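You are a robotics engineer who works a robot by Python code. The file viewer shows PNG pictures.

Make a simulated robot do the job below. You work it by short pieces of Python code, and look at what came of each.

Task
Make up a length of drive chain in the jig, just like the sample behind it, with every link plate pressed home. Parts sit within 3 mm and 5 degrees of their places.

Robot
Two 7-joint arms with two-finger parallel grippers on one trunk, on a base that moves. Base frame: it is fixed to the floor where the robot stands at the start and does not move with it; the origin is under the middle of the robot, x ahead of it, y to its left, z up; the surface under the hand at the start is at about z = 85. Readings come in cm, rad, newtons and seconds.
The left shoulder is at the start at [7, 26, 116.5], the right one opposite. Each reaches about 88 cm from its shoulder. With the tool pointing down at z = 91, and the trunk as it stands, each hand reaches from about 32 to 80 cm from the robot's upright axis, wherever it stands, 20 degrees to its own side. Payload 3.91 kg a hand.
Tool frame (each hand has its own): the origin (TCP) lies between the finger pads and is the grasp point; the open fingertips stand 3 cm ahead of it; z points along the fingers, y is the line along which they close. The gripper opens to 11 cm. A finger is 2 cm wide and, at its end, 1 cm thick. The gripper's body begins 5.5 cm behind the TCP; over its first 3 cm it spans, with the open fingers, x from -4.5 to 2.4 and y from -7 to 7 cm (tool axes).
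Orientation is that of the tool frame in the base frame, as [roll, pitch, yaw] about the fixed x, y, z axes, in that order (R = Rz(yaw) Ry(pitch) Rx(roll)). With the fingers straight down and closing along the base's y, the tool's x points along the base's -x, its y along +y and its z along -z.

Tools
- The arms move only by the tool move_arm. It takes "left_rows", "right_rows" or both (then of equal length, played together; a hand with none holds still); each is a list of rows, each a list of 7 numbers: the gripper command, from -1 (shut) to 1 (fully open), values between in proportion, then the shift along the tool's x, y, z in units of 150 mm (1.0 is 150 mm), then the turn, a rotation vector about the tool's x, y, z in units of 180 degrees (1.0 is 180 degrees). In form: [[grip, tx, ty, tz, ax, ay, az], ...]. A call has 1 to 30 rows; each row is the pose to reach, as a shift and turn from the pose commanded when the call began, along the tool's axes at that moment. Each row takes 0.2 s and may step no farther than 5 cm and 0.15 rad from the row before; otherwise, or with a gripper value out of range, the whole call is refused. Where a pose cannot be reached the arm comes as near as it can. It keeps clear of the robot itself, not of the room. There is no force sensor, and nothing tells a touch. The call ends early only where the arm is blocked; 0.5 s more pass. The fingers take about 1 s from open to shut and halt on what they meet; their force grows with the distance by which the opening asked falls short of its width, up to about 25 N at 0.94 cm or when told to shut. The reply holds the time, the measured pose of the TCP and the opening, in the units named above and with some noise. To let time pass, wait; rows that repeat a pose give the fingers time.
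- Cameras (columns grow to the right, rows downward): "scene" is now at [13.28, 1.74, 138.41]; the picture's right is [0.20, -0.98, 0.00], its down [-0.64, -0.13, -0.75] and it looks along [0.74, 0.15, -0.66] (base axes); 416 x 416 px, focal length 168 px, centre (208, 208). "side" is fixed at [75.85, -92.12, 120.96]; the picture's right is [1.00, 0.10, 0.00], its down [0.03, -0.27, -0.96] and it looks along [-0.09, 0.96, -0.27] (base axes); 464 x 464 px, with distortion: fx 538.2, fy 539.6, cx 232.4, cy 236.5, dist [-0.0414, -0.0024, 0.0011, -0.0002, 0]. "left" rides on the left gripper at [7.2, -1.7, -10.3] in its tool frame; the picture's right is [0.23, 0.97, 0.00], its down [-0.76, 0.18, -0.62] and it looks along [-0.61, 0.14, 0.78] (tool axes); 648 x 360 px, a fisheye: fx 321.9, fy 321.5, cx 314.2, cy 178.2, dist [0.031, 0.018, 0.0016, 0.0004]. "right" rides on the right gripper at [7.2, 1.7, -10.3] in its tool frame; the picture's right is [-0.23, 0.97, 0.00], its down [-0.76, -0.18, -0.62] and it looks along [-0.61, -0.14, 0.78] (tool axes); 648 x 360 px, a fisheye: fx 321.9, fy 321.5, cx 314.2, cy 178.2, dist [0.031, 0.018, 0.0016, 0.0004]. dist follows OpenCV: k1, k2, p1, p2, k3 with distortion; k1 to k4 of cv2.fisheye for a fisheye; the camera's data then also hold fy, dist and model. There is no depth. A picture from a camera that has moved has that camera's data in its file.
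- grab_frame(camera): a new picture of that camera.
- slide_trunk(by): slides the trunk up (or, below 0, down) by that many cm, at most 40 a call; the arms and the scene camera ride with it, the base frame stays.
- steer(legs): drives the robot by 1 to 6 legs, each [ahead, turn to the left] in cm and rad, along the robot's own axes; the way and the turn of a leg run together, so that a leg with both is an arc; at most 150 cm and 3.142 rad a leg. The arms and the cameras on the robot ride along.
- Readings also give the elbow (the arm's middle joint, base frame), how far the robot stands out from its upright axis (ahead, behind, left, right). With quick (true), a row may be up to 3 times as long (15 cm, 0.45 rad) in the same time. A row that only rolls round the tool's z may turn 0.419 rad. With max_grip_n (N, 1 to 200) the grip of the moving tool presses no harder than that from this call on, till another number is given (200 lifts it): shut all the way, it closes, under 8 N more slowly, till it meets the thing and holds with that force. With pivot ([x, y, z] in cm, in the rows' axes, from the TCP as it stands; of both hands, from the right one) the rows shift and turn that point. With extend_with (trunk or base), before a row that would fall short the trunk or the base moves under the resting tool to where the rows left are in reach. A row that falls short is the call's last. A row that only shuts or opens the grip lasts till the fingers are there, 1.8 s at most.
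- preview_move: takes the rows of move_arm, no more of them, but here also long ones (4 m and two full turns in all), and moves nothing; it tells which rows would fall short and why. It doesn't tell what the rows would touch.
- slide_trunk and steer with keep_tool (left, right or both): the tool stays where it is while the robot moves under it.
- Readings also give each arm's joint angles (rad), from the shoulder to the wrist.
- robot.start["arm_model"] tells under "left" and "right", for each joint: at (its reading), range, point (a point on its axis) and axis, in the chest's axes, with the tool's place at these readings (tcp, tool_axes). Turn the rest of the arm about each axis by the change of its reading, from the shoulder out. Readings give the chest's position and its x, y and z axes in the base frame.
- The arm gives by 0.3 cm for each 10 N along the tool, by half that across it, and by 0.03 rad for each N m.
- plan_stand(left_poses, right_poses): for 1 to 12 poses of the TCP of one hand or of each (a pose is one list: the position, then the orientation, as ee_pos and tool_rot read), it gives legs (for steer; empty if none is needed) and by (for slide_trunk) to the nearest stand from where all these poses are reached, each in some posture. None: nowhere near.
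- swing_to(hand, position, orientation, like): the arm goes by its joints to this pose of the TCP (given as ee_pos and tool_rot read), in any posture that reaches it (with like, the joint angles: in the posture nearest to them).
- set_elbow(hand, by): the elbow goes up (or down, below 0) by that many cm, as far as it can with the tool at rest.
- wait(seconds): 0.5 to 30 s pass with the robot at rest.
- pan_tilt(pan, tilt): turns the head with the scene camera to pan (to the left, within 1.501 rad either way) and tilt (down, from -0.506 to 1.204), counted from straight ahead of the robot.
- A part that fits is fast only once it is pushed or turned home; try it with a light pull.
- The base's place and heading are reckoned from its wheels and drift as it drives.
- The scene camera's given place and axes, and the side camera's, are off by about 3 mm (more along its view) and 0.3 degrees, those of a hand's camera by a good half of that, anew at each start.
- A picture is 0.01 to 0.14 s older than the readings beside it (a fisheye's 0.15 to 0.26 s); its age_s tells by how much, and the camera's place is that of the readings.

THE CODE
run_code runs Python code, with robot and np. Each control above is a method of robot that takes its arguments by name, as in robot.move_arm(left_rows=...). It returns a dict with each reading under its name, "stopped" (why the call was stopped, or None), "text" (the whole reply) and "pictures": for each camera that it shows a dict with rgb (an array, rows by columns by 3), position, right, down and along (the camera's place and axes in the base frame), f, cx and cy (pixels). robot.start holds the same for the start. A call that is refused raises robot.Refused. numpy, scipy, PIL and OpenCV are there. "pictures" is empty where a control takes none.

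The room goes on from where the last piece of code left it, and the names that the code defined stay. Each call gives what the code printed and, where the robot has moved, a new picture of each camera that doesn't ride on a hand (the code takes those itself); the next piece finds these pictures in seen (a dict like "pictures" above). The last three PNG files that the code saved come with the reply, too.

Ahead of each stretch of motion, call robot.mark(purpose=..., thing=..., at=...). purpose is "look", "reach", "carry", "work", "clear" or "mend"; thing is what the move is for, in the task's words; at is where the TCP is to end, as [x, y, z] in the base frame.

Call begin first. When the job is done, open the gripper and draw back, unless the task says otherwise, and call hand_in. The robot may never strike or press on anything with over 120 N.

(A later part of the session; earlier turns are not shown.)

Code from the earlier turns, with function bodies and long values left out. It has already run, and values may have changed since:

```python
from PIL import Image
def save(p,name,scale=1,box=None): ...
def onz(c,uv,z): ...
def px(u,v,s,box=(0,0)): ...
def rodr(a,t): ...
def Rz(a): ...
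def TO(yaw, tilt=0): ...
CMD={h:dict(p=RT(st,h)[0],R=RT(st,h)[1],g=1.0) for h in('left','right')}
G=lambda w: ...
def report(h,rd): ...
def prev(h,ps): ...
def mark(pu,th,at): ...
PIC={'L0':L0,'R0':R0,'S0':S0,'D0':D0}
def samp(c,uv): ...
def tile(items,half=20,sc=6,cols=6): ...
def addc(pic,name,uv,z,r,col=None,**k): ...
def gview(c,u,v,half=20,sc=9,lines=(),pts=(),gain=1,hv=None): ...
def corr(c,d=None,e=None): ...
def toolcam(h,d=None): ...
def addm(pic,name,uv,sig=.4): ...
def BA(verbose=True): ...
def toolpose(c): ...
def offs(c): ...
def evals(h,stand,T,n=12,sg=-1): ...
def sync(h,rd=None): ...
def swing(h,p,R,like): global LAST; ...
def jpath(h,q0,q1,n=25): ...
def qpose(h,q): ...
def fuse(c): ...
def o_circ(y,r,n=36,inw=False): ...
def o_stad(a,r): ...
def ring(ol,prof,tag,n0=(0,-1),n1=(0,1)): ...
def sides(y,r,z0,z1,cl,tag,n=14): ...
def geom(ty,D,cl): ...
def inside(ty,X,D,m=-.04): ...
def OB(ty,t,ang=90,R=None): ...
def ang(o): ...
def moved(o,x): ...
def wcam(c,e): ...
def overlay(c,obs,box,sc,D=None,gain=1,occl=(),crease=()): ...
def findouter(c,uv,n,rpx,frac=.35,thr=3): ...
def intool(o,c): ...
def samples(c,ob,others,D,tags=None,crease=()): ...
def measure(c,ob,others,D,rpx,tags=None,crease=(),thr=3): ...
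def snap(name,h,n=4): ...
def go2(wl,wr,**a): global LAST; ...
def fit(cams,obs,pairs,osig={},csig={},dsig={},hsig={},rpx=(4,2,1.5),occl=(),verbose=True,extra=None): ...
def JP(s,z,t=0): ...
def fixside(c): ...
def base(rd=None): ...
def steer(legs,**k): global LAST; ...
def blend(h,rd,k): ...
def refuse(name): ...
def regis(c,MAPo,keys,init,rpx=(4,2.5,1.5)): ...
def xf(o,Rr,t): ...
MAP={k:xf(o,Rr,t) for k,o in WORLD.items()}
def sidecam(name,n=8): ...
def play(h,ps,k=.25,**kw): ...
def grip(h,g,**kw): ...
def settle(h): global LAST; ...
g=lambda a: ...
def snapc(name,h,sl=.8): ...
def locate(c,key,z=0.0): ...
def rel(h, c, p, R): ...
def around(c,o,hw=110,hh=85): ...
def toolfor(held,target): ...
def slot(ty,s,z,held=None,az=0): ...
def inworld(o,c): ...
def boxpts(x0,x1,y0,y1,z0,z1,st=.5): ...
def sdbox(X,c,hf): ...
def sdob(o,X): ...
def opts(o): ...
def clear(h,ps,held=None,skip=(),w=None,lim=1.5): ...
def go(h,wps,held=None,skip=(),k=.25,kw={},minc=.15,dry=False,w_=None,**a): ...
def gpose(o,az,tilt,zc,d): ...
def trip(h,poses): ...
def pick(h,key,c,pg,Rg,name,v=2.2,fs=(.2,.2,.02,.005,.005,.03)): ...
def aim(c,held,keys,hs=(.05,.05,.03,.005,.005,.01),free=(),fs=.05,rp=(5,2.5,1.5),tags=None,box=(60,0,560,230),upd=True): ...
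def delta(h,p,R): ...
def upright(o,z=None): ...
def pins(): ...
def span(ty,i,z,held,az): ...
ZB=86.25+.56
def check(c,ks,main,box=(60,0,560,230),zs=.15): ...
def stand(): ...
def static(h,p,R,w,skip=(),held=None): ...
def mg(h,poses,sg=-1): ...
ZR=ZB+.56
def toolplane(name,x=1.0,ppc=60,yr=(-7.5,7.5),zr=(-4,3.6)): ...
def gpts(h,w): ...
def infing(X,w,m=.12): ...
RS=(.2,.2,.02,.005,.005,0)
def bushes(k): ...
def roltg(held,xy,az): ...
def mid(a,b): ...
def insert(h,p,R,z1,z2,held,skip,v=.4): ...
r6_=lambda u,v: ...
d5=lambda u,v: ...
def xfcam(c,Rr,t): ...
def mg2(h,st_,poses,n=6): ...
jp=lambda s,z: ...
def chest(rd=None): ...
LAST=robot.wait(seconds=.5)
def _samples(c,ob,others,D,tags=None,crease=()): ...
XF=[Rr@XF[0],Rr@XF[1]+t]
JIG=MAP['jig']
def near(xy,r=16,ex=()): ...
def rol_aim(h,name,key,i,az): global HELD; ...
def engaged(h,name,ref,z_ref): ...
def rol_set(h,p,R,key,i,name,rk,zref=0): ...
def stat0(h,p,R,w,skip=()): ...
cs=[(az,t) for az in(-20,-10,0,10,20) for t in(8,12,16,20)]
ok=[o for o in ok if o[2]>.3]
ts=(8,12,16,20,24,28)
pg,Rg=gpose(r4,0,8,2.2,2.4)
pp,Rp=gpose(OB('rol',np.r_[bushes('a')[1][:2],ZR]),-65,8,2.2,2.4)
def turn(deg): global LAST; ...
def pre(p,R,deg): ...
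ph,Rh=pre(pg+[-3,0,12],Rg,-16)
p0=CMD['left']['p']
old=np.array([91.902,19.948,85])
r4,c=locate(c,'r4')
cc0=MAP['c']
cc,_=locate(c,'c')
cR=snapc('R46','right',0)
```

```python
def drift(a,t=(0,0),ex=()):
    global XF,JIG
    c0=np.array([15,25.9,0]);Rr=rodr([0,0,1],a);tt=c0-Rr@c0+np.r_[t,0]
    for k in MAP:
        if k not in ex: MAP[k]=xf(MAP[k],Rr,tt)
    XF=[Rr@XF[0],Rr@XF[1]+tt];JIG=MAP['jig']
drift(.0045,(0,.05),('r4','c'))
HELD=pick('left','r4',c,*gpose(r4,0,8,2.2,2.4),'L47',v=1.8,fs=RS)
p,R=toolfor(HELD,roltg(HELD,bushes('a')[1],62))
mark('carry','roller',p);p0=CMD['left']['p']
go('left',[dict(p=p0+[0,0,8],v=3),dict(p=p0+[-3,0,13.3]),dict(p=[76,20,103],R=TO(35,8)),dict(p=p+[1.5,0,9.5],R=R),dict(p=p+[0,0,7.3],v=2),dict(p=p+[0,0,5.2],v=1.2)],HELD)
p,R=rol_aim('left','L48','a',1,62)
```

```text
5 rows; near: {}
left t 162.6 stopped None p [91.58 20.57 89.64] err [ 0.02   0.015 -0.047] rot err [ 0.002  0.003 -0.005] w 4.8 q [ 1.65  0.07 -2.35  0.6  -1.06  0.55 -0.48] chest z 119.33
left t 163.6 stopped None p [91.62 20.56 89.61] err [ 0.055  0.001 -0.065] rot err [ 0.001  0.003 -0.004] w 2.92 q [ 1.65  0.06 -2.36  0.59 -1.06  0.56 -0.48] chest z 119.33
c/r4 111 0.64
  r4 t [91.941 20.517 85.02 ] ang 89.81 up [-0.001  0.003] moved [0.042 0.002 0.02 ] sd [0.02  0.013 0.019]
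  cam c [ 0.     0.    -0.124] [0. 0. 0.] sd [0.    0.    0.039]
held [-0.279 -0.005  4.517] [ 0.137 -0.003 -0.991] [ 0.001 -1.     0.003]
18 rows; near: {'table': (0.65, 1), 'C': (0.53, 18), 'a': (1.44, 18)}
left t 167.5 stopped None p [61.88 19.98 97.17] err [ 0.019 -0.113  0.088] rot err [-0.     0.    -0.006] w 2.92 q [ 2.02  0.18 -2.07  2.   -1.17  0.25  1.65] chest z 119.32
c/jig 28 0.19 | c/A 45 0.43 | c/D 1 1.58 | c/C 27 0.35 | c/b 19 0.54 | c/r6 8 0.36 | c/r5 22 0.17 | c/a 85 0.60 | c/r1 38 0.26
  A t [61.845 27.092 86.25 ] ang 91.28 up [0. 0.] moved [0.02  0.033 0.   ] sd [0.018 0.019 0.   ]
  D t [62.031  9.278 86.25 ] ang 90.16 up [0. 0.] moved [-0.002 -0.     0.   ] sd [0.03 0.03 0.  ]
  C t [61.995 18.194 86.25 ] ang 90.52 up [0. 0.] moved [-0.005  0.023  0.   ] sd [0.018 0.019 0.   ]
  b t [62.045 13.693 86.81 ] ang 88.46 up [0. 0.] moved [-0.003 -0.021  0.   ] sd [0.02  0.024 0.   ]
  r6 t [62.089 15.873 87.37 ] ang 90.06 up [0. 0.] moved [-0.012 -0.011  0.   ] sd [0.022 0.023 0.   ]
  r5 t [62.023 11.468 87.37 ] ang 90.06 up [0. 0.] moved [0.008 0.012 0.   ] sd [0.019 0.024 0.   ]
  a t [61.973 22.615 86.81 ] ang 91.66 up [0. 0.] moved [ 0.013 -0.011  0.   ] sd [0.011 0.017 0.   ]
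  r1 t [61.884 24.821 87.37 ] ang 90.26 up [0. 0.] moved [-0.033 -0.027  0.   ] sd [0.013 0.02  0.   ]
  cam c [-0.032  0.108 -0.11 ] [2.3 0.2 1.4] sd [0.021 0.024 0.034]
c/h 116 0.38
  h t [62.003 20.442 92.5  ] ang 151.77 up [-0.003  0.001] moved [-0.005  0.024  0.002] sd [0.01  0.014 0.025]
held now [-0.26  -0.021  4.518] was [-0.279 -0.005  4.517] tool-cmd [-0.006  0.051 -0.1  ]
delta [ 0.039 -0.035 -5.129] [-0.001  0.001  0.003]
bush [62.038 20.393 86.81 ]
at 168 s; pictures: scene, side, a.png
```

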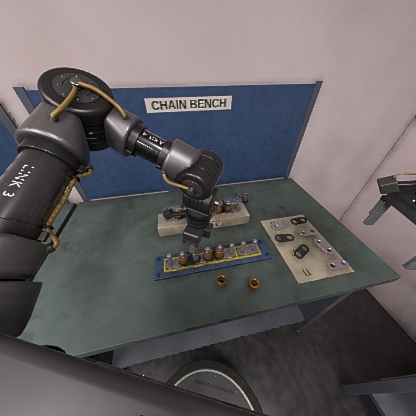

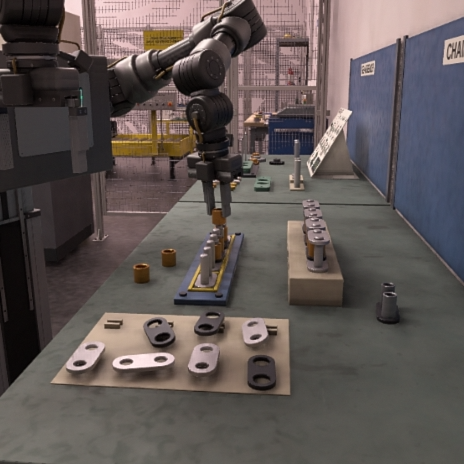

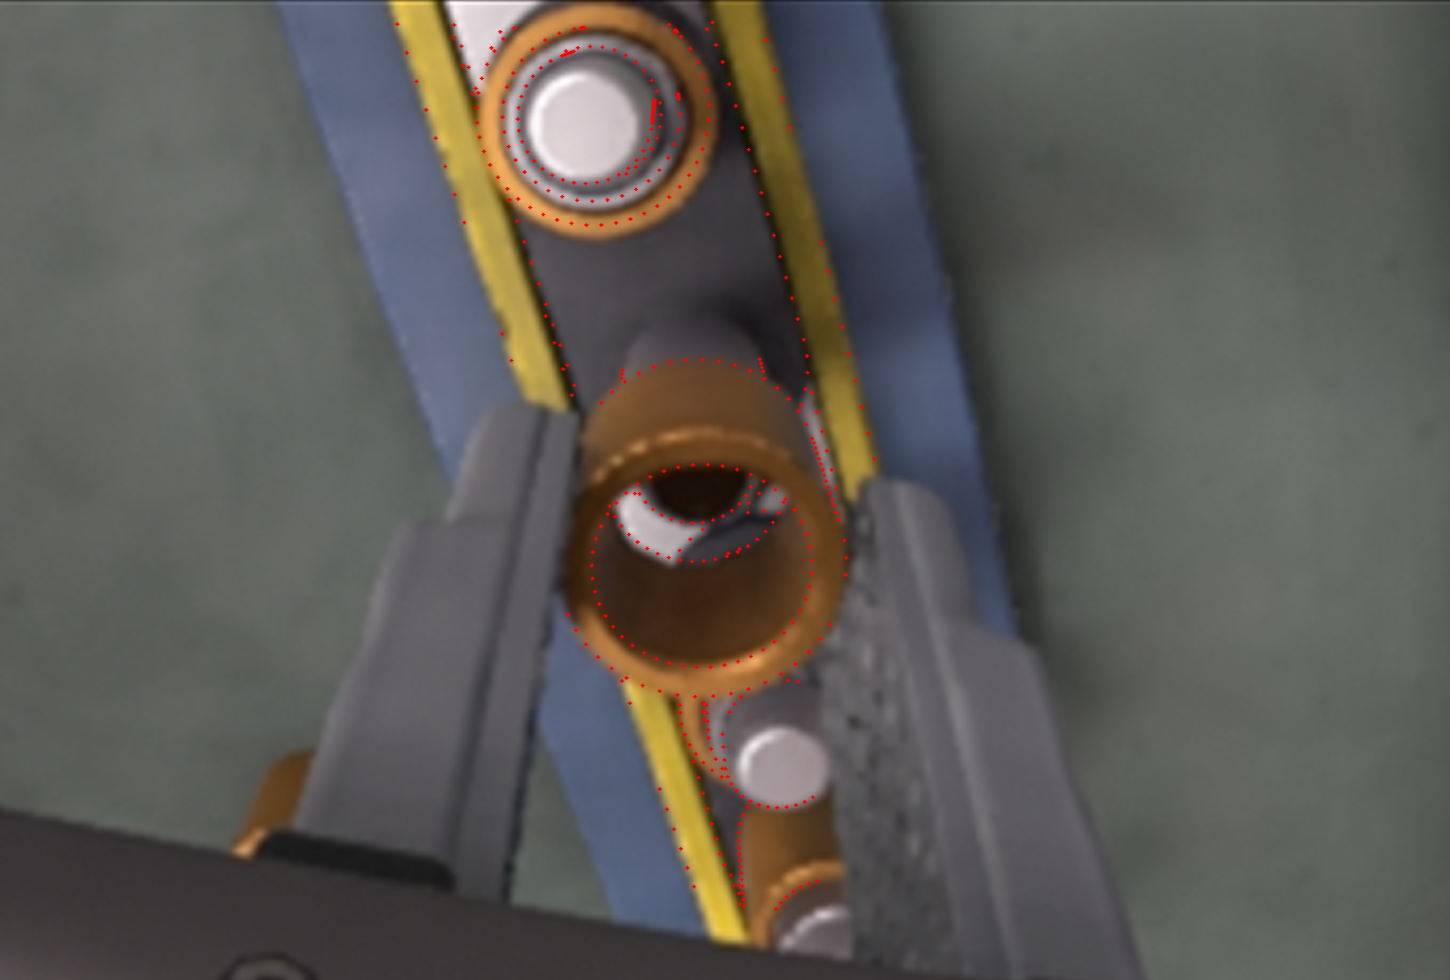

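```python
rol_set('left',p,R,'a',1,'L49','r4',-.1)
cc=MAP['c']
for hd in(-4,-2,0):
  for t in(20,23):
    print(hd,t,stat0('right',*gpose(cc,ang(cc)-90,t,3.1,2.2),8.3,('c',)),np.round(mg2('right',(15,25.9,hd,119.3),[gpose(cc,ang(cc)-90,t,3.1,2.2),gpose(cc,ang(cc)-90,t,11,2.2),gpose(jp(-2,ZB),0,t,3.1,2.2),gpose(MAP['r2'],70,0,2,2.2),gpose(MAP['r3'],-60,8,2,2.2),gpose(MAP['r3'],100,0,2,2.2),gpose(MAP['o1'],90,0,0,2.7),gpose(MAP['i3'],93,0,0,2.9),gpose(jp(3,91),90,0,0,2.7)]),2))
```

```text
7 rows; near: {}
left t 169.8 stopped None p [61.99 20.13 94.83] err [ 0.08   0.117 -0.201] rot err [ 0.001 -0.     0.003] w 2.92 q [ 1.97  0.18 -2.08  1.99 -1.16  0.21  1.65] chest z 119.32
c/jig 27 0.18 | c/A 44 0.44 | c/D 0 -1.00 | c/C 33 0.66 | c/b 23 0.56 | c/r6 33 0.63 | c/r5 3 0.10 | c/a 77 0.70 | c/r1 38 0.33
  cam c [-0.002  0.011  0.011] [ 1.  -0.   5.3] sd [0.011 0.012 0.018]
c/h 92 0.36
  h t [62.076 20.42  90.376] ang 152.38 up [ 0.001 -0.014] moved [-0.003  0.028 -0.063] sd [0.013 0.02  0.046]
held now [-0.255 -0.028  4.583] was [-0.27  -0.013  4.517] tool-cmd [ 0.037  0.049 -0.08 ]
lag 0.020266506923269395 slip 0.06943682930723082 tilt 0.014501043780958832
5 rows; near: {'r1': (1.37, 3), 'r6': (1.31, 5), 'jig': (0.7, 5), 'b': (1.17, 5)}
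left t 171.1 stopped None p [61.81 20.06 92.16] err [-0.1    0.047  0.129] rot err [ 0.001 -0.     0.003] w 2.92 q [ 1.91  0.16 -2.11  1.97 -1.15  0.15  1.65] chest z 119.42
left t 171.9 stopped None p [61.9  19.86 92.  ] err [-0.01  -0.153 -0.031] rot err [-0.003 -0.001  0.004] w 3.92 q [ 1.9   0.16 -2.11  1.97 -1.14  0.14  1.65] chest z 119.4
-4 20 1.67 [-1.    0.04  0.29  0.31  0.07  0.1   0.15  0.12  0.24]
-4 23 1.1 [0.28 0.31 0.26 0.31 0.07 0.1  0.15 0.12 0.24]
-2 20 1.67 [0.19 0.2  0.26 0.27 0.04 0.07 0.13 0.12 0.28]
-2 23 1.1 [0.47 0.44 0.22 0.27 0.04 0.07 0.13 0.12 0.28]
0 20 1.67 [ 0.37  0.35  0.22  0.24  0.01  0.04 -1.    0.13  0.32]
0 23 1.1 [ 0.5   0.42  0.19  0.24  0.01  0.04 -1.    0.13  0.32]
at 172 s; pictures: scene, side, a.png, b.png
```

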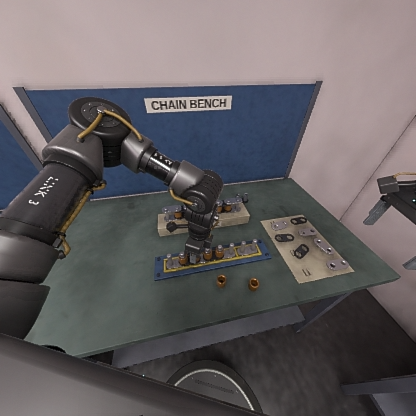

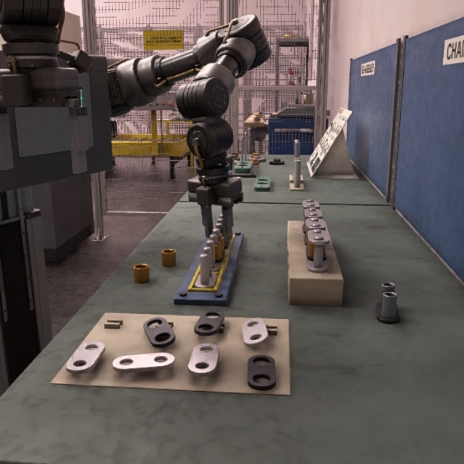

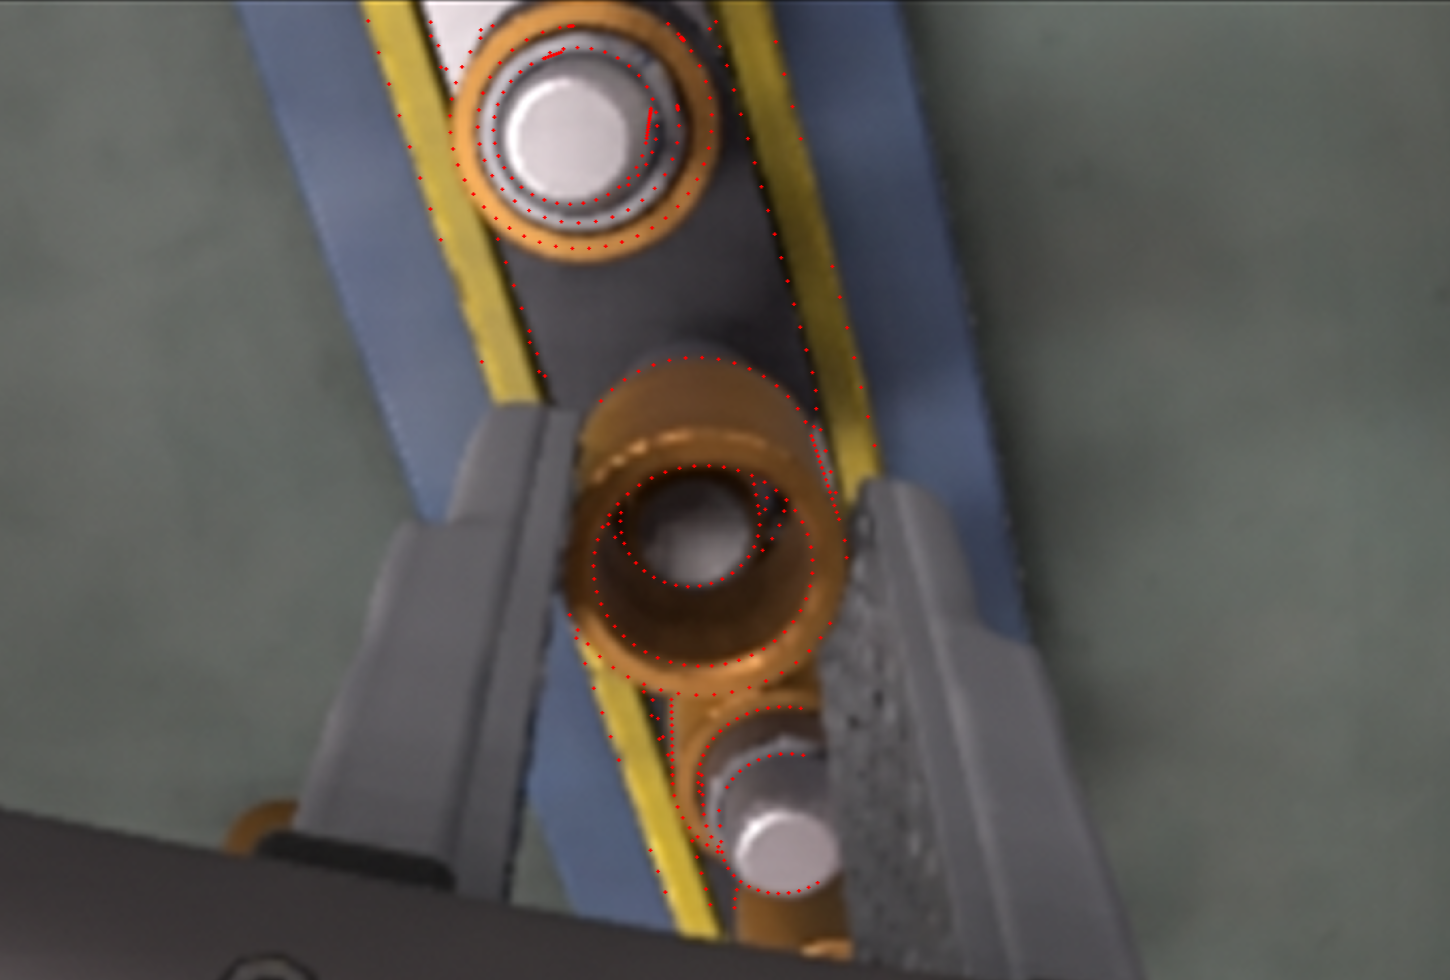

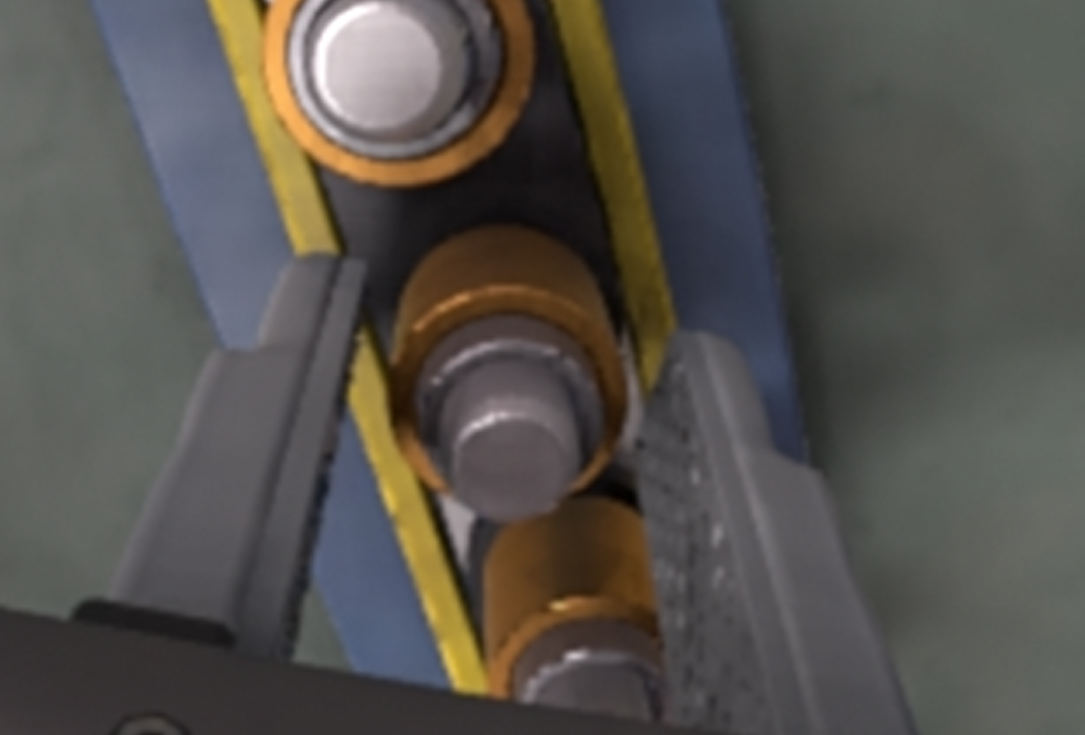

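```python
pg,Rg=gpose(cc,ang(cc)-90,23,3.1,2.2)
ph,Rh=pre(np.array([86,-10.5,102.5]),Rg,20);pl_,Rl=pre(np.array([60,64,104]),TO(40),20);print(ph,pl_)
p0=CMD['left']['p'];mark('reach','bush link',pg)
go2([dict(p=p0+[0,0,5],v=2.5),dict(p=p0+[3,8,11]),dict(p=pl_,R=Rl)],[dict(p=ph,R=Rh,g=G(8.3))])
turn(20);drift(-.005,(0,-.05))
cc=MAP['c'];pg,Rg=gpose(cc,ang(cc)-90,23,3.1,2.2)
go('right',[dict(p=pg+[-1,-.5,8.5],R=Rg),dict(p=pg+[0,0,5],v=2.5)])
settle('right');c=snapc('R50','right',0);cc,c=locate(c,'c');save(overlay(c,[cc],(0,0,648,260),2.2),'a.png')
```

```text
[ 69.285 -32.637 102.5  ] [ 70.333  46.263 104.   ]
left t 175.8 stopped None p [ 70.14  46.49 104.08] err [-0.193  0.227  0.08 ] rot err [-0.001 -0.002  0.001] w 3.92 q [ 2.36  0.97 -2.29  2.11 -1.33  0.34  0.2 ] chest z 119.37
right t 175.8 stopped None p [ 69.15 -32.36 102.46] err [-0.135  0.277 -0.04 ] rot err [-0.    -0.002  0.004] w 8.34 q [ 1.92  0.47 -2.09  1.15 -1.06  0.15 -0.79] chest z 119.37
left t 177.8 stopped None p [ 59.93  64.11 103.96] err [-0.171  0.203 -0.04 ] rot err [-0.    -0.004 -0.   ] w 3.92 q [ 2.36  0.97 -2.29  2.1  -1.33  0.34  0.2 ] chest z 119.26
right t 177.8 stopped None p [ 85.8  -10.45 102.57] err [-0.157  0.193  0.07 ] rot err [-0.002 -0.     0.002] w 8.34 q [ 1.92  0.48 -2.09  1.15 -1.06  0.15 -0.79] chest z 119.26
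None (14.91, 26.04, np.float64(-2.9347931398607634), 119.26)
5 rows; near: {}
right t 179.2 stopped None p [92.21 -8.4  95.24] err [-0.131  0.146  0.115] rot err [-0.001 -0.001  0.006] w 8.34 q [ 1.69  0.21 -2.2   0.59 -0.93  0.35 -0.93] chest z 119.39
c/c 232 0.26
  c t [93.155 -8.553 85.   ] ang 83.17 up [0. 0.] moved [-0.041  0.09   0.   ] sd [0.005 0.005 0.   ]
  cam c [ 0.     0.    -0.035] [0. 0. 0.] sd [0.    0.    0.027]
at 180 s; pictures: scene, side, a.png
```

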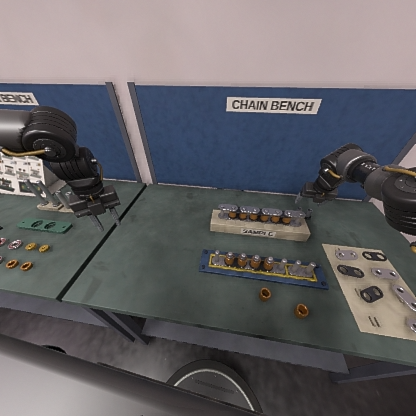

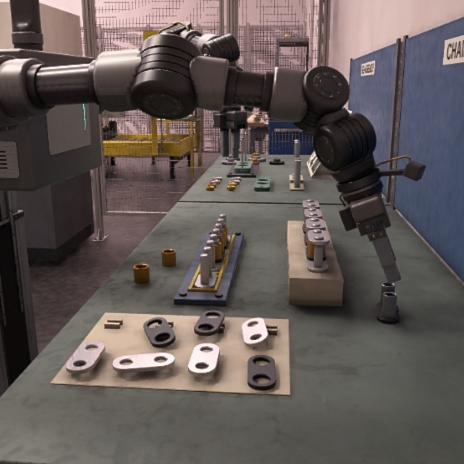

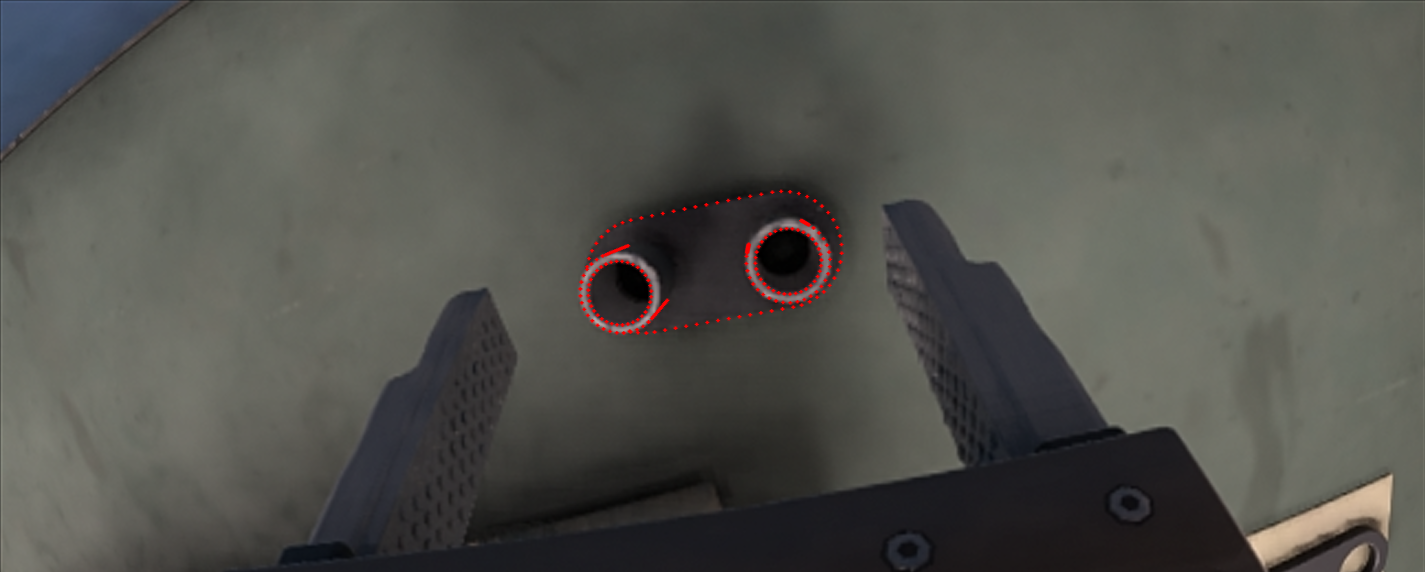

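```python
HELD=pick('right','c',c,*gpose(cc,ang(cc)-90,23,3.1,2.2),'R51',v=2);Image.open('a.png').save('b.png')
tg=span('bush',5,ZB,HELD,0);p,R=toolfor(HELD,tg)
mark('carry','bush link',p);p0=CMD['right']['p']
go('right',[dict(p=p0+[0,0,4],v=2.5),dict(p=p0+[-3,-2,11.5]),dict(p=[75,-7,101.8],R=R),dict(p=p+[1,-1,9.3]),dict(p=p+[0,0,8]),dict(p=p+[0,0,6.0],v=1.2)],HELD)
settle('right');c=snapc('R52','right',0);ks=near(tg['t'],25)
c1,h2=aim(c,HELD,ks,free=ks[1:],fs=.03,box=(130,0,620,230))
p,R=rel('right',c1,*toolfor(HELD,span('bush',5,ZB,HELD,0)));delta('right',p,R)
```

```text
5 rows; near: {'sample': (1.07, 5)}
right t 181.1 stopped None p [92.29 -8.51 90.09] err [-0.043  0.01  -0.001] rot err [ 0.     0.001 -0.002] w 8.34 q [ 1.6   0.18 -2.22  0.52 -0.87  0.34 -0.91] chest z 119.39
right t 182.2 stopped None p [92.31 -8.54 90.1 ] err [-0.012 -0.022  0.009] rot err [ 0.     0.001 -0.002] w 6.57 q [ 1.59  0.18 -2.22  0.51 -0.87  0.34 -0.91] chest z 119.39
c/c 200 0.38
  c t [93.195 -8.593 85.002] ang 83.20 up [ 0.    -0.001] moved [ 0.04  -0.04   0.002] sd [0.008 0.013 0.019]
  cam c [ 0.     0.    -0.011] [0. 0. 0.] sd [0.    0.    0.026]
held [-1.167 -0.011  5.024] [ 0.39   0.002 -0.921] [-0.004 -1.    -0.003]
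pin spacing 4.420329287948703
16 rows; near: {'table': (0.41, 1), 'sample': (0.52, 7), 'B': (1.18, 16), 'D': (1.18, 16)}
right t 185.8 stopped None p [61.12  4.61 97.9 ] err [0.016 0.066 0.008] rot err [-0.001 -0.001  0.001] w 6.57 q [ 1.97  0.48 -1.99  2.33 -1.23 -0.29  0.16] chest z 119.42
c/jig 71 0.30 | c/B 54 0.40 | c/A 78 0.21 | c/D 20 0.16 | c/C 64 0.30 | c/b 74 0.73 | c/r6 81 0.46 | c/r5 32 0.20 | c/a 109 0.48 | c/r1 70 0.37 | c/r4 74 0.41
  B t [62.023  0.154 86.25 ] ang -89.76 up [0. 0.] moved [-0.026  0.025  0.   ] sd [0.021 0.019 0.   ]
  A t [61.848 26.813 86.25 ] ang 90.87 up [0. 0.] moved [-0.002  0.005  0.   ] sd [0.014 0.022 0.   ]
  D t [61.944  8.986 86.25 ] ang 89.90 up [0. 0.] moved [-0.003 -0.007  0.   ] sd [0.018 0.019 0.   ]
  C t [61.938 17.897 86.25 ] ang 90.21 up [0. 0.] moved [-0.018 -0.012  0.   ] sd [0.012 0.017 0.   ]
  b t [62.028 13.394 86.81 ] ang 88.58 up [0. 0.] moved [ 0.045 -0.014  0.   ] sd [0.014 0.019 0.   ]
  r6 t [62.025 15.584 87.37 ] ang 89.77 up [0. 0.] moved [-0.013 -0.004  0.   ] sd [0.012 0.016 0.   ]
  r5 t [61.969 11.196 87.37 ] ang 89.77 up [0. 0.] moved [0.019 0.014 0.   ] sd [0.013 0.023 0.   ]
  a t [61.957 22.302 86.81 ] ang 91.74 up [0. 0.] moved [ 0.001 -0.028  0.   ] sd [0.012 0.018 0.   ]
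  r1 t [61.884 24.542 87.37 ] ang 89.97 up [0. 0.] moved [0.006 0.006 0.   ] sd [0.013 0.019 0.   ]
  r4 t [61.987 20.121 87.37 ] ang 89.71 up [0. 0.] moved [-0.023  0.013  0.   ] sd [0.012 0.018 0.   ]
  cam c [-0.07  -0.151  0.022] [-2.5  0.9 -0.8] sd [0.02  0.02  0.021]
c/h 204 0.37
  h t [61.95   4.435 92.873] ang 91.20 up [-0.     0.004] moved [ 0.016 -0.006  0.001] sd [0.007 0.011 0.018]
held now [-1.152 -0.005  5.03 ] was [-1.167 -0.011  5.024] tool-cmd [-0.062 -0.129  0.055]
pin spacing 4.387649561688329
delta [ 0.044  0.118 -6.062] [ 0.003  0.    -0.004]
at 186 s; pictures: scene, side, b.png, a.png
```

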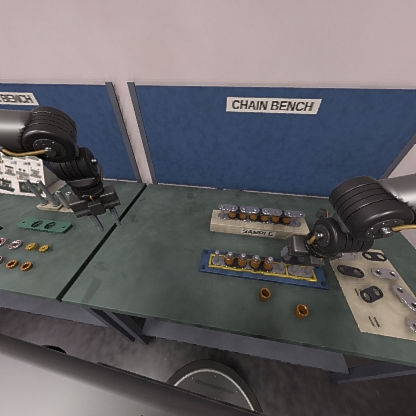

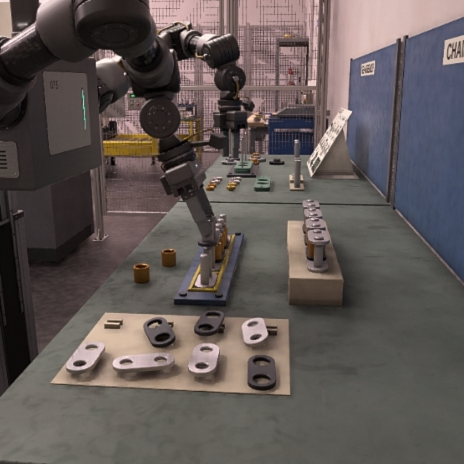

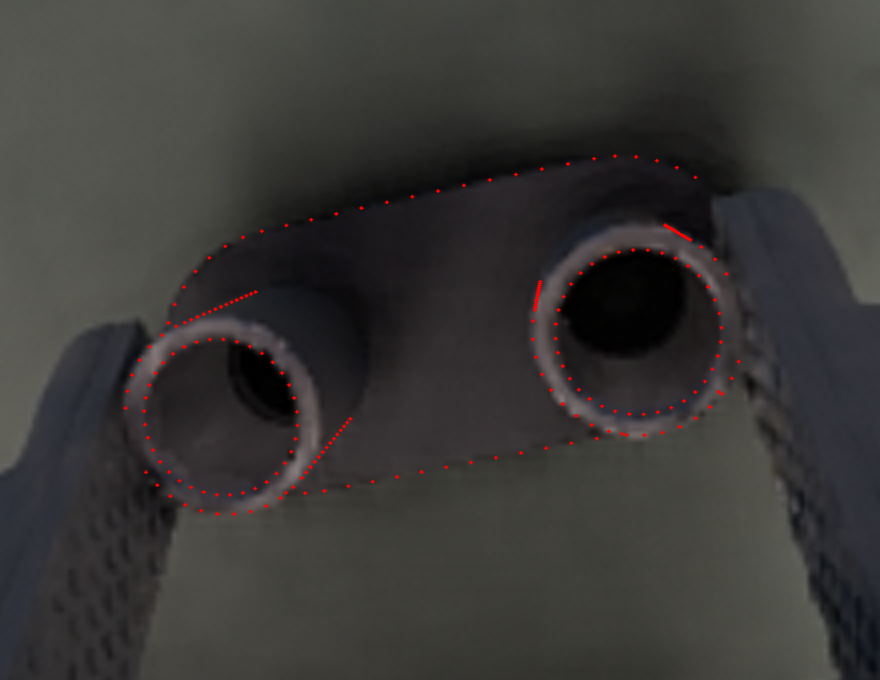

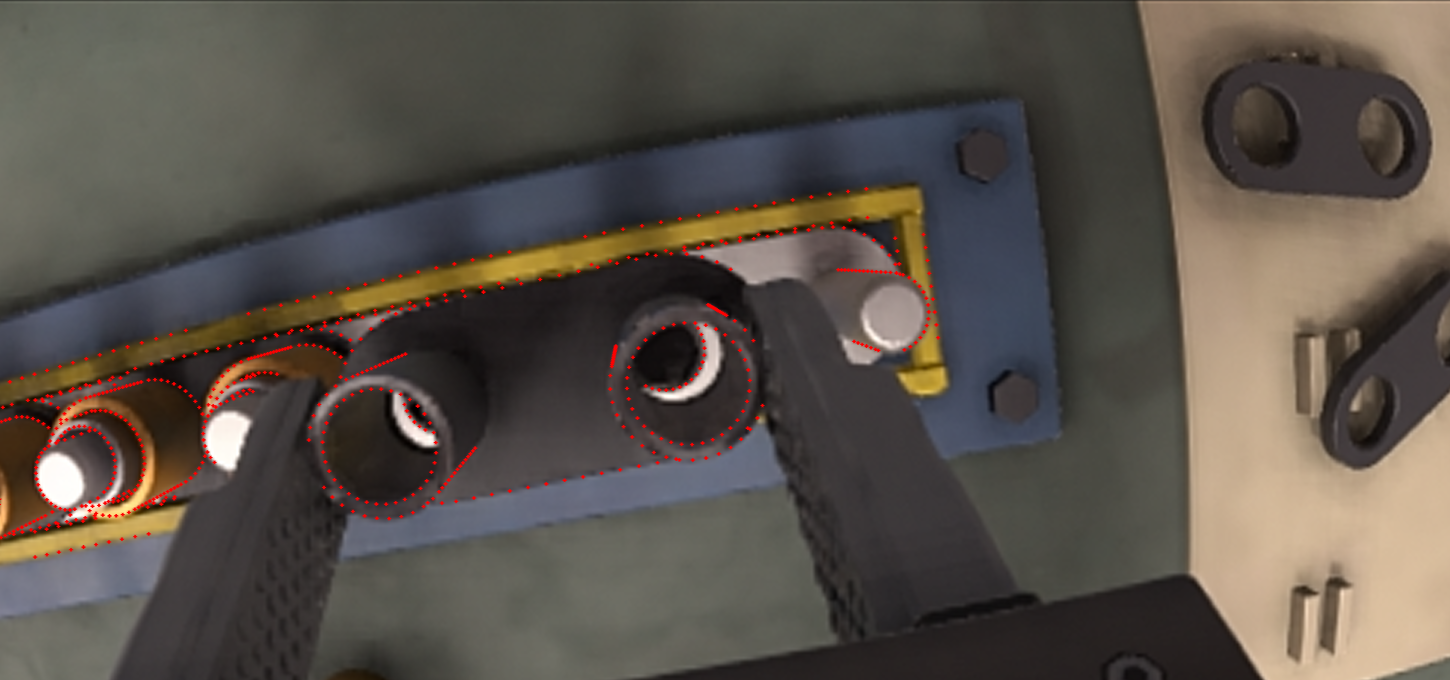

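```python
insert('right',p,R,5.7,4.4,HELD,('B','D'))
engaged('right','R53',None,.05)
go('right',[dict(p=p+[0,0,.03],v=1.1)],HELD,('B','D','jig'),k=0)
mark('clear','bush link',p+[0,0,6]);grip('right',G(7.2));MAP['c']=span('bush',5,ZB,HELD,0)
c=snapc('R54','right',0);check(c,near(MAP['c']['t'],14),['c'],box=(130,0,620,230))
cs=[(az,t) for t in(8,16) for az in(60,90,120,150)]
for k in('r2','r3'): print(k,dict(zip(cs,np.round(mg('right',[gpose(MAP[k],az,t,2,2.2) for az,t in cs]),2))))
for i in(0,1): print(i,dict(zip(cs,np.round(mg('right',[gpose(OB('rol',np.r_[bushes('c')[i][:2],ZR]),az,t,2,2.2) for az,t in cs]),2))))
```

```text
6 rows; near: {'b': (1.37, 6), 'r5': (1.32, 6)}
right t 187.9 stopped None p [61.09  4.58 96.31] err [-0.064 -0.106  0.073] rot err [-0.002 -0.003  0.006] w 6.57 q [ 1.93  0.47 -2.    2.32 -1.23 -0.34  0.16] chest z 119.42
c/jig 74 0.25 | c/B 63 0.26 | c/D 29 0.34 | c/b 91 0.59 | c/r6 79 0.47 | c/r5 35 0.32
  cam c [-0.092 -0.047  0.021] [-2.6 -0.4  0.7] sd [0.013 0.016 0.019]
c/h 203 0.36
  h t [61.968  4.599 91.226] ang 91.20 up [-0.     0.002] moved [ 0.01  -0.009  0.002] sd [0.008 0.014 0.022]
held now [-1.157 -0.002  5.026] was [-1.167 -0.011  5.024] tool-cmd [-0.092 -0.088  0.067]
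lag 0.016607512675545874 slip 0.013296453178727834 tilt 0.001961207832827367
6 rows; near: {'b': (0.63, 6), 'r5': (0.75, 6)}
right t 189.5 stopped None p [61.12  4.75 91.83] err [-0.034  0.064 -0.037] rot err [-0.002 -0.001  0.005] w 6.57 q [ 1.81  0.46 -2.04  2.27 -1.21 -0.45  0.13] chest z 119.43
right t 190.1 stopped None p [61.16  4.68 91.8 ] err [ 0.006 -0.006 -0.067] rot err [-0.003 -0.001  0.   ] w 7.15 q [ 1.81  0.46 -2.04  2.27 -1.21 -0.46  0.13] chest z 119.42
pin spacing 4.387649561688329
c/jig 93 0.25 | c/B 107 0.28 | c/D 62 0.24 | c/C 56 0.20 | c/b 85 0.61 | c/r6 72 0.41 | c/r5 35 0.37 | c/c 171 0.26
  B t [62.022  0.164 86.25 ] ang -89.93 up [0. 0.] moved [-0.001  0.01   0.   ] sd [0.009 0.017 0.   ]
  D t [61.947  8.969 86.25 ] ang 90.02 up [0. 0.] moved [ 0.003 -0.017  0.   ] sd [0.008 0.016 0.   ]
  C t [61.927 17.883 86.25 ] ang 90.21 up [0. 0.] moved [-0.011 -0.014  0.   ] sd [0.01 0.02 0.  ]
  b t [62.055 13.39  86.81 ] ang 88.94 up [0. 0.] moved [ 0.028 -0.004  0.   ] sd [0.009 0.017 0.   ]
  r6 t [62.008 15.594 87.37 ] ang 89.77 up [0. 0.] moved [-0.017  0.01   0.   ] sd [0.009 0.017 0.   ]
  r5 t [61.97  11.188 87.37 ] ang 89.77 up [0. 0.] moved [ 0.001 -0.008  0.   ] sd [0.01  0.022 0.   ]
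  c t [61.992  4.623 86.834] ang 90.93 up [-0.001 -0.001] moved [0.015 0.053 0.024] sd [0.009 0.017 0.03 ]
  cam c [-0.103 -0.06  -0.034] [-2.5  1.5 -2.8] sd [0.008 0.016 0.015]
r2 {(60, 8): np.float64(0.21), (90, 8): np.float64(0.25), (120, 8): np.float64(0.31), (150, 8): np.float64(0.36), (60, 16): np.float64(0.14), (90, 16): np.float64(0.23), (120, 16): np.float64(0.34), (150, 16): np.float64(0.44)}
r3 {(60, 8): np.float64(0.03), (90, 8): np.float64(0.08), (120, 8): np.float64(0.13), (150, 8): np.float64(0.17), (60, 16): np.float64(-1.0), (90, 16): np.float64(0.1), (120, 16): np.float64(0.2), (150, 16): np.float64(0.27)}
0 {(60, 8): np.float64(0.45), (90, 8): np.float64(0.45), (120, 8): np.float64(0.45), (150, 8): np.float64(0.22), (60, 16): np.float64(0.43), (90, 16): np.float64(0.5), (120, 16): np.float64(0.49), (150, 16): np.float64(0.15)}
1 {(60, 8): np.float64(0.43), (90, 8): np.float64(0.43), (120, 8): np.float64(0.43), (150, 8): np.float64(0.13), (60, 16): np.float64(0.43), (90, 16): np.float64(0.48), (120, 16): np.float64(0.47), (150, 16): np.float64(0.09)}
at 190 s; pictures: scene, side, a.png, b.png
```

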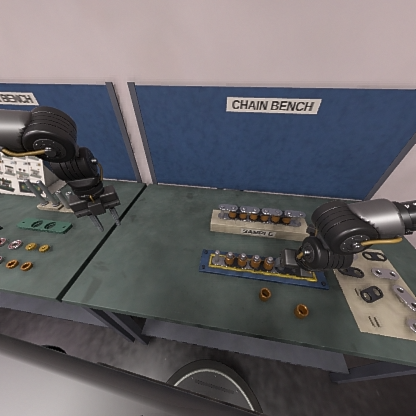

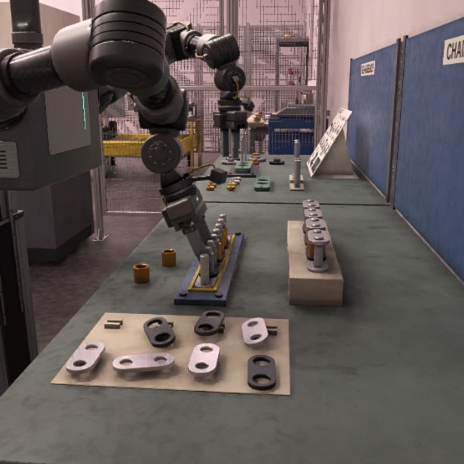

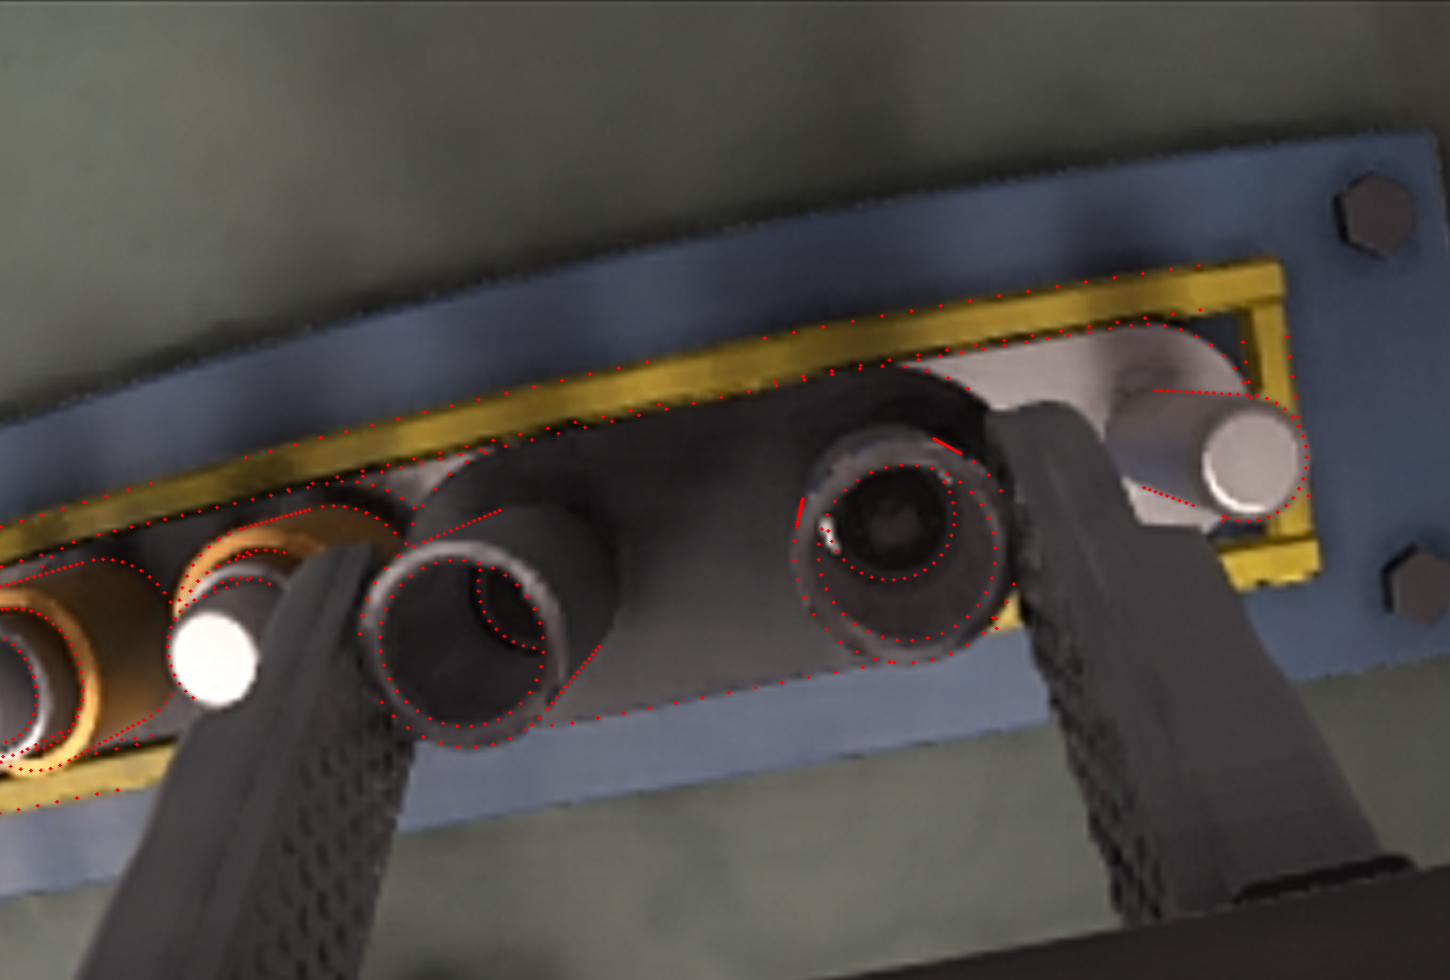

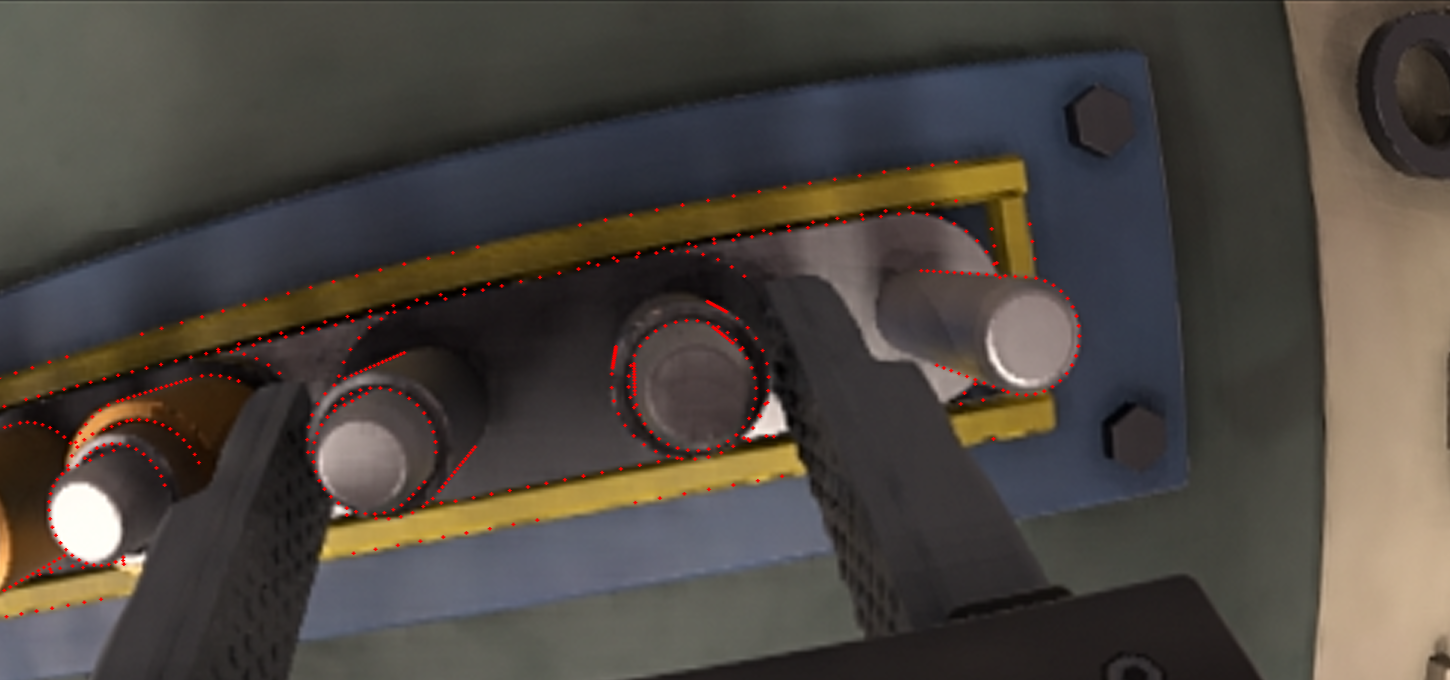

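```python
r2=MAP['r2'];pg,Rg=gpose(r2,100,16,2.0,2.2);p0=CMD['right']['p']
pp,Rp=gpose(OB('rol',np.r_[bushes('c')[0][:2],ZR]),92,16,2.0,2.2)
print(trip('right',[(p0+[0,0,5],CMD['right']['R']),(pg+[2,-2,8],Rg),(pg,Rg),(pg+[0,0,8],Rg),(pp+[0,0,7],Rp),(pp,Rp)]),static('right',pp,Rp,3.9),static('right',pg,Rg,4.8,('r2',)))
mark('reach','roller',pg)
go('right',[dict(p=p0+[0,0,5],v=2.8),dict(p=p0+[-2,2,7],R=TO(45,18),g=G(6)),dict(p=pg+[1,-1,7.5],R=Rg,g=G(4.8)),dict(p=pg+[0,0,4],v=2.5)])
settle('right');c=snapc('R55','right',0);r2,c=locate(c,'r2');save(overlay(c,[r2],around(c,r2,160,100),3),'a.png')
```

```text
every row is in reach ('c', 0.88) ('table', 0.96)
19 rows; near: {'B': (0.51, 2), 'D': (0.75, 1), 'b': (0.8, 2), 'r5': (0.42, 1), 'c': (0.23, 2)}
right t 194.3 stopped None p [52.39 12.29 93.07] err [-0.04  -0.089 -0.045] rot err [ 0.003 -0.003  0.001] w 4.85 q [ 1.78  0.49 -1.9   2.29 -1.   -0.01 -1.6 ] chest z 119.39
c/r2 146 0.39
  r2 t [52.343 12.939 85.   ] ang 89.78 up [0. 0.] moved [ 0.018 -0.036  0.   ] sd [0.006 0.011 0.   ]
  cam c [ 0.     0.    -0.048] [0. 0. 0.] sd [0.    0.    0.039]
at 195 s; pictures: scene, side, a.png
```

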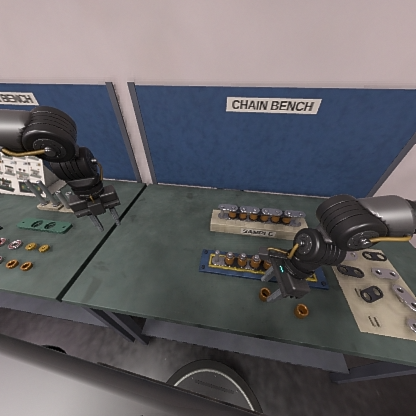

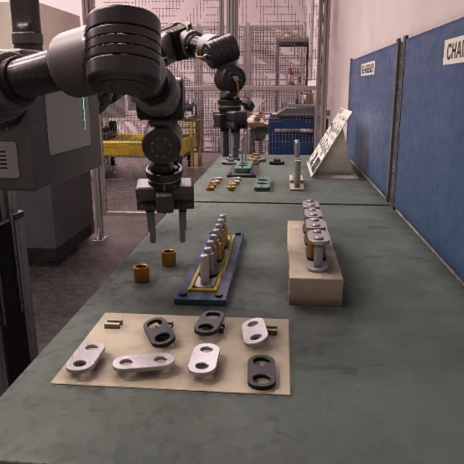

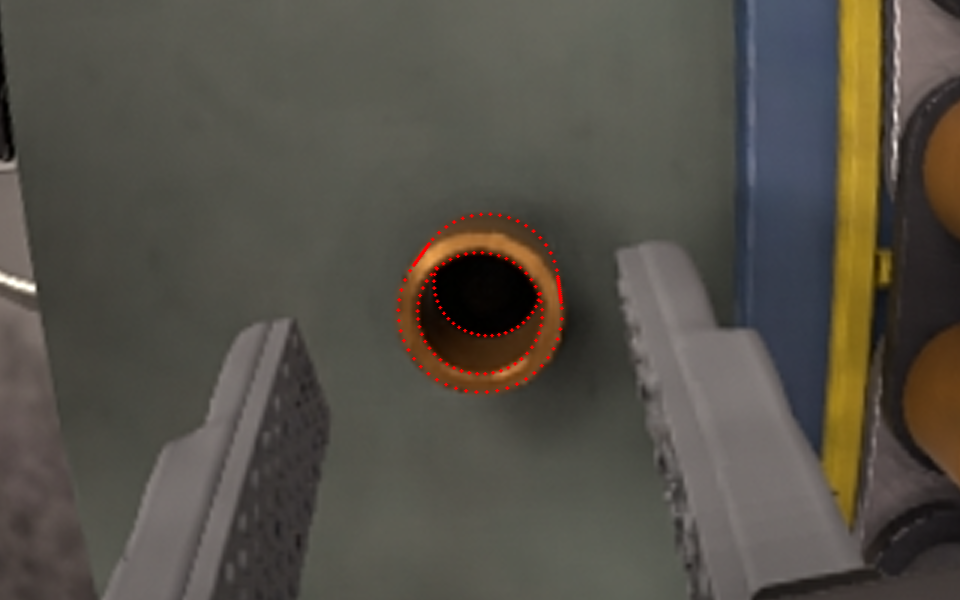

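```python
HELD=pick('right','r2',c,*gpose(r2,100,16,2.0,2.2),'R56',v=1.8,fs=RS)
p,R=toolfor(HELD,roltg(HELD,bushes('c')[0],92))
mark('carry','roller',p);p0=CMD['right']['p']
go('right',[dict(p=p0+[0,0,3],v=2.5),dict(p=p0+[2,-1.5,9.5],R=R),dict(p=p+[-.5,.3,8.3]),dict(p=p+[0,0,7],v=2),dict(p=p+[0,0,5.1],v=1.2)],HELD)
p,R=rol_aim('right','R57','c',0,92);print(pins()[5])
```

```text
4 rows; near: {'table': (0.99, 4)}
right t 195.9 stopped None p [52.43 12.29 89.18] err [-0.032 -0.072  0.029] rot err [ 0.005 -0.004  0.   ] w 4.85 q [ 1.69  0.48 -1.95  2.25 -0.97 -0.1  -1.67] chest z 119.43
right t 196.9 stopped None p [52.56 12.31 89.18] err [ 0.106 -0.034  0.022] rot err [ 0.004  0.003 -0.001] w 2.92 q [ 1.69  0.48 -1.95  2.24 -0.97 -0.09 -1.67] chest z 119.43
c/r2 116 0.38
  r2 t [52.388 12.94  85.011] ang 89.78 up [0.004 0.001] moved [0.045 0.001 0.011] sd [0.01  0.014 0.019]
  cam c [ 0.    0.   -0.07] [0. 0. 0.] sd [0.    0.    0.035]
held [-0.541 -0.011  4.095] [ 0.279  0.003 -0.96 ] [0.945 0.177 0.275]
9 rows; near: {'table': (0.49, 1), 'D': (0.41, 9), 'c': (1.34, 9)}
right t 199.1 stopped None p [62.05  6.37 96.43] err [ 0.072  0.149 -0.123] rot err [-0.001  0.003  0.002] w 2.92 q [ 1.85  0.61 -1.92  2.   -1.04  0.21 -1.82] chest z 119.46
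c/jig 29 0.21 | c/B 35 0.24 | c/D 76 0.26 | c/C 0 -1.00 | c/b 84 0.69 | c/r6 0 -1.00 | c/r5 88 0.24 | c/c 63 0.32
  B t [62.045  0.186 86.25 ] ang -90.01 up [0. 0.] moved [0.023 0.022 0.   ] sd [0.016 0.022 0.   ]
  D t [61.971  8.986 86.25 ] ang 89.92 up [0. 0.] moved [0.024 0.017 0.   ] sd [0.012 0.016 0.   ]
  C t [61.927 17.883 86.25 ] ang 90.21 up [0. 0.] moved [0. 0. 0.] sd [0.03 0.03 0.  ]
  b t [62.033 13.348 86.81 ] ang 88.88 up [0. 0.] moved [-0.023 -0.041  0.   ] sd [0.017 0.017 0.   ]
  r6 t [62.008 15.594 87.37 ] ang 89.77 up [0. 0.] moved [ 0. -0.  0.] sd [0.03 0.03 0.  ]
  r5 t [61.979 11.188 87.37 ] ang 89.77 up [0. 0.] moved [0.009 0.    0.   ] sd [0.012 0.016 0.   ]
  c t [62.009  4.626 86.81 ] ang 90.67 up [0. 0.] moved [0.016 0.003 0.   ] sd [0.013 0.017 0.   ]
  cam c [-0.063 -0.067 -0.163] [-0.1 -1.   2. ] sd [0.018 0.022 0.03 ]
c/h 116 0.40
  h t [61.921  6.898 92.253] ang 82.05 up [0.009 0.001] moved [-0.018  0.007  0.028] sd [0.011 0.012 0.025]
held now [-0.525 -0.028  4.07 ] was [-0.541 -0.011  4.095] tool-cmd [-0.033 -0.01  -0.197]
delta [ 0.025 -0.051 -4.869] [ 0.001 -0.006 -0.005]
bush [61.982  6.848 86.81 ]
[61.968  6.764 86.25 ]
at 200 s; pictures: scene, side, a.png
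```

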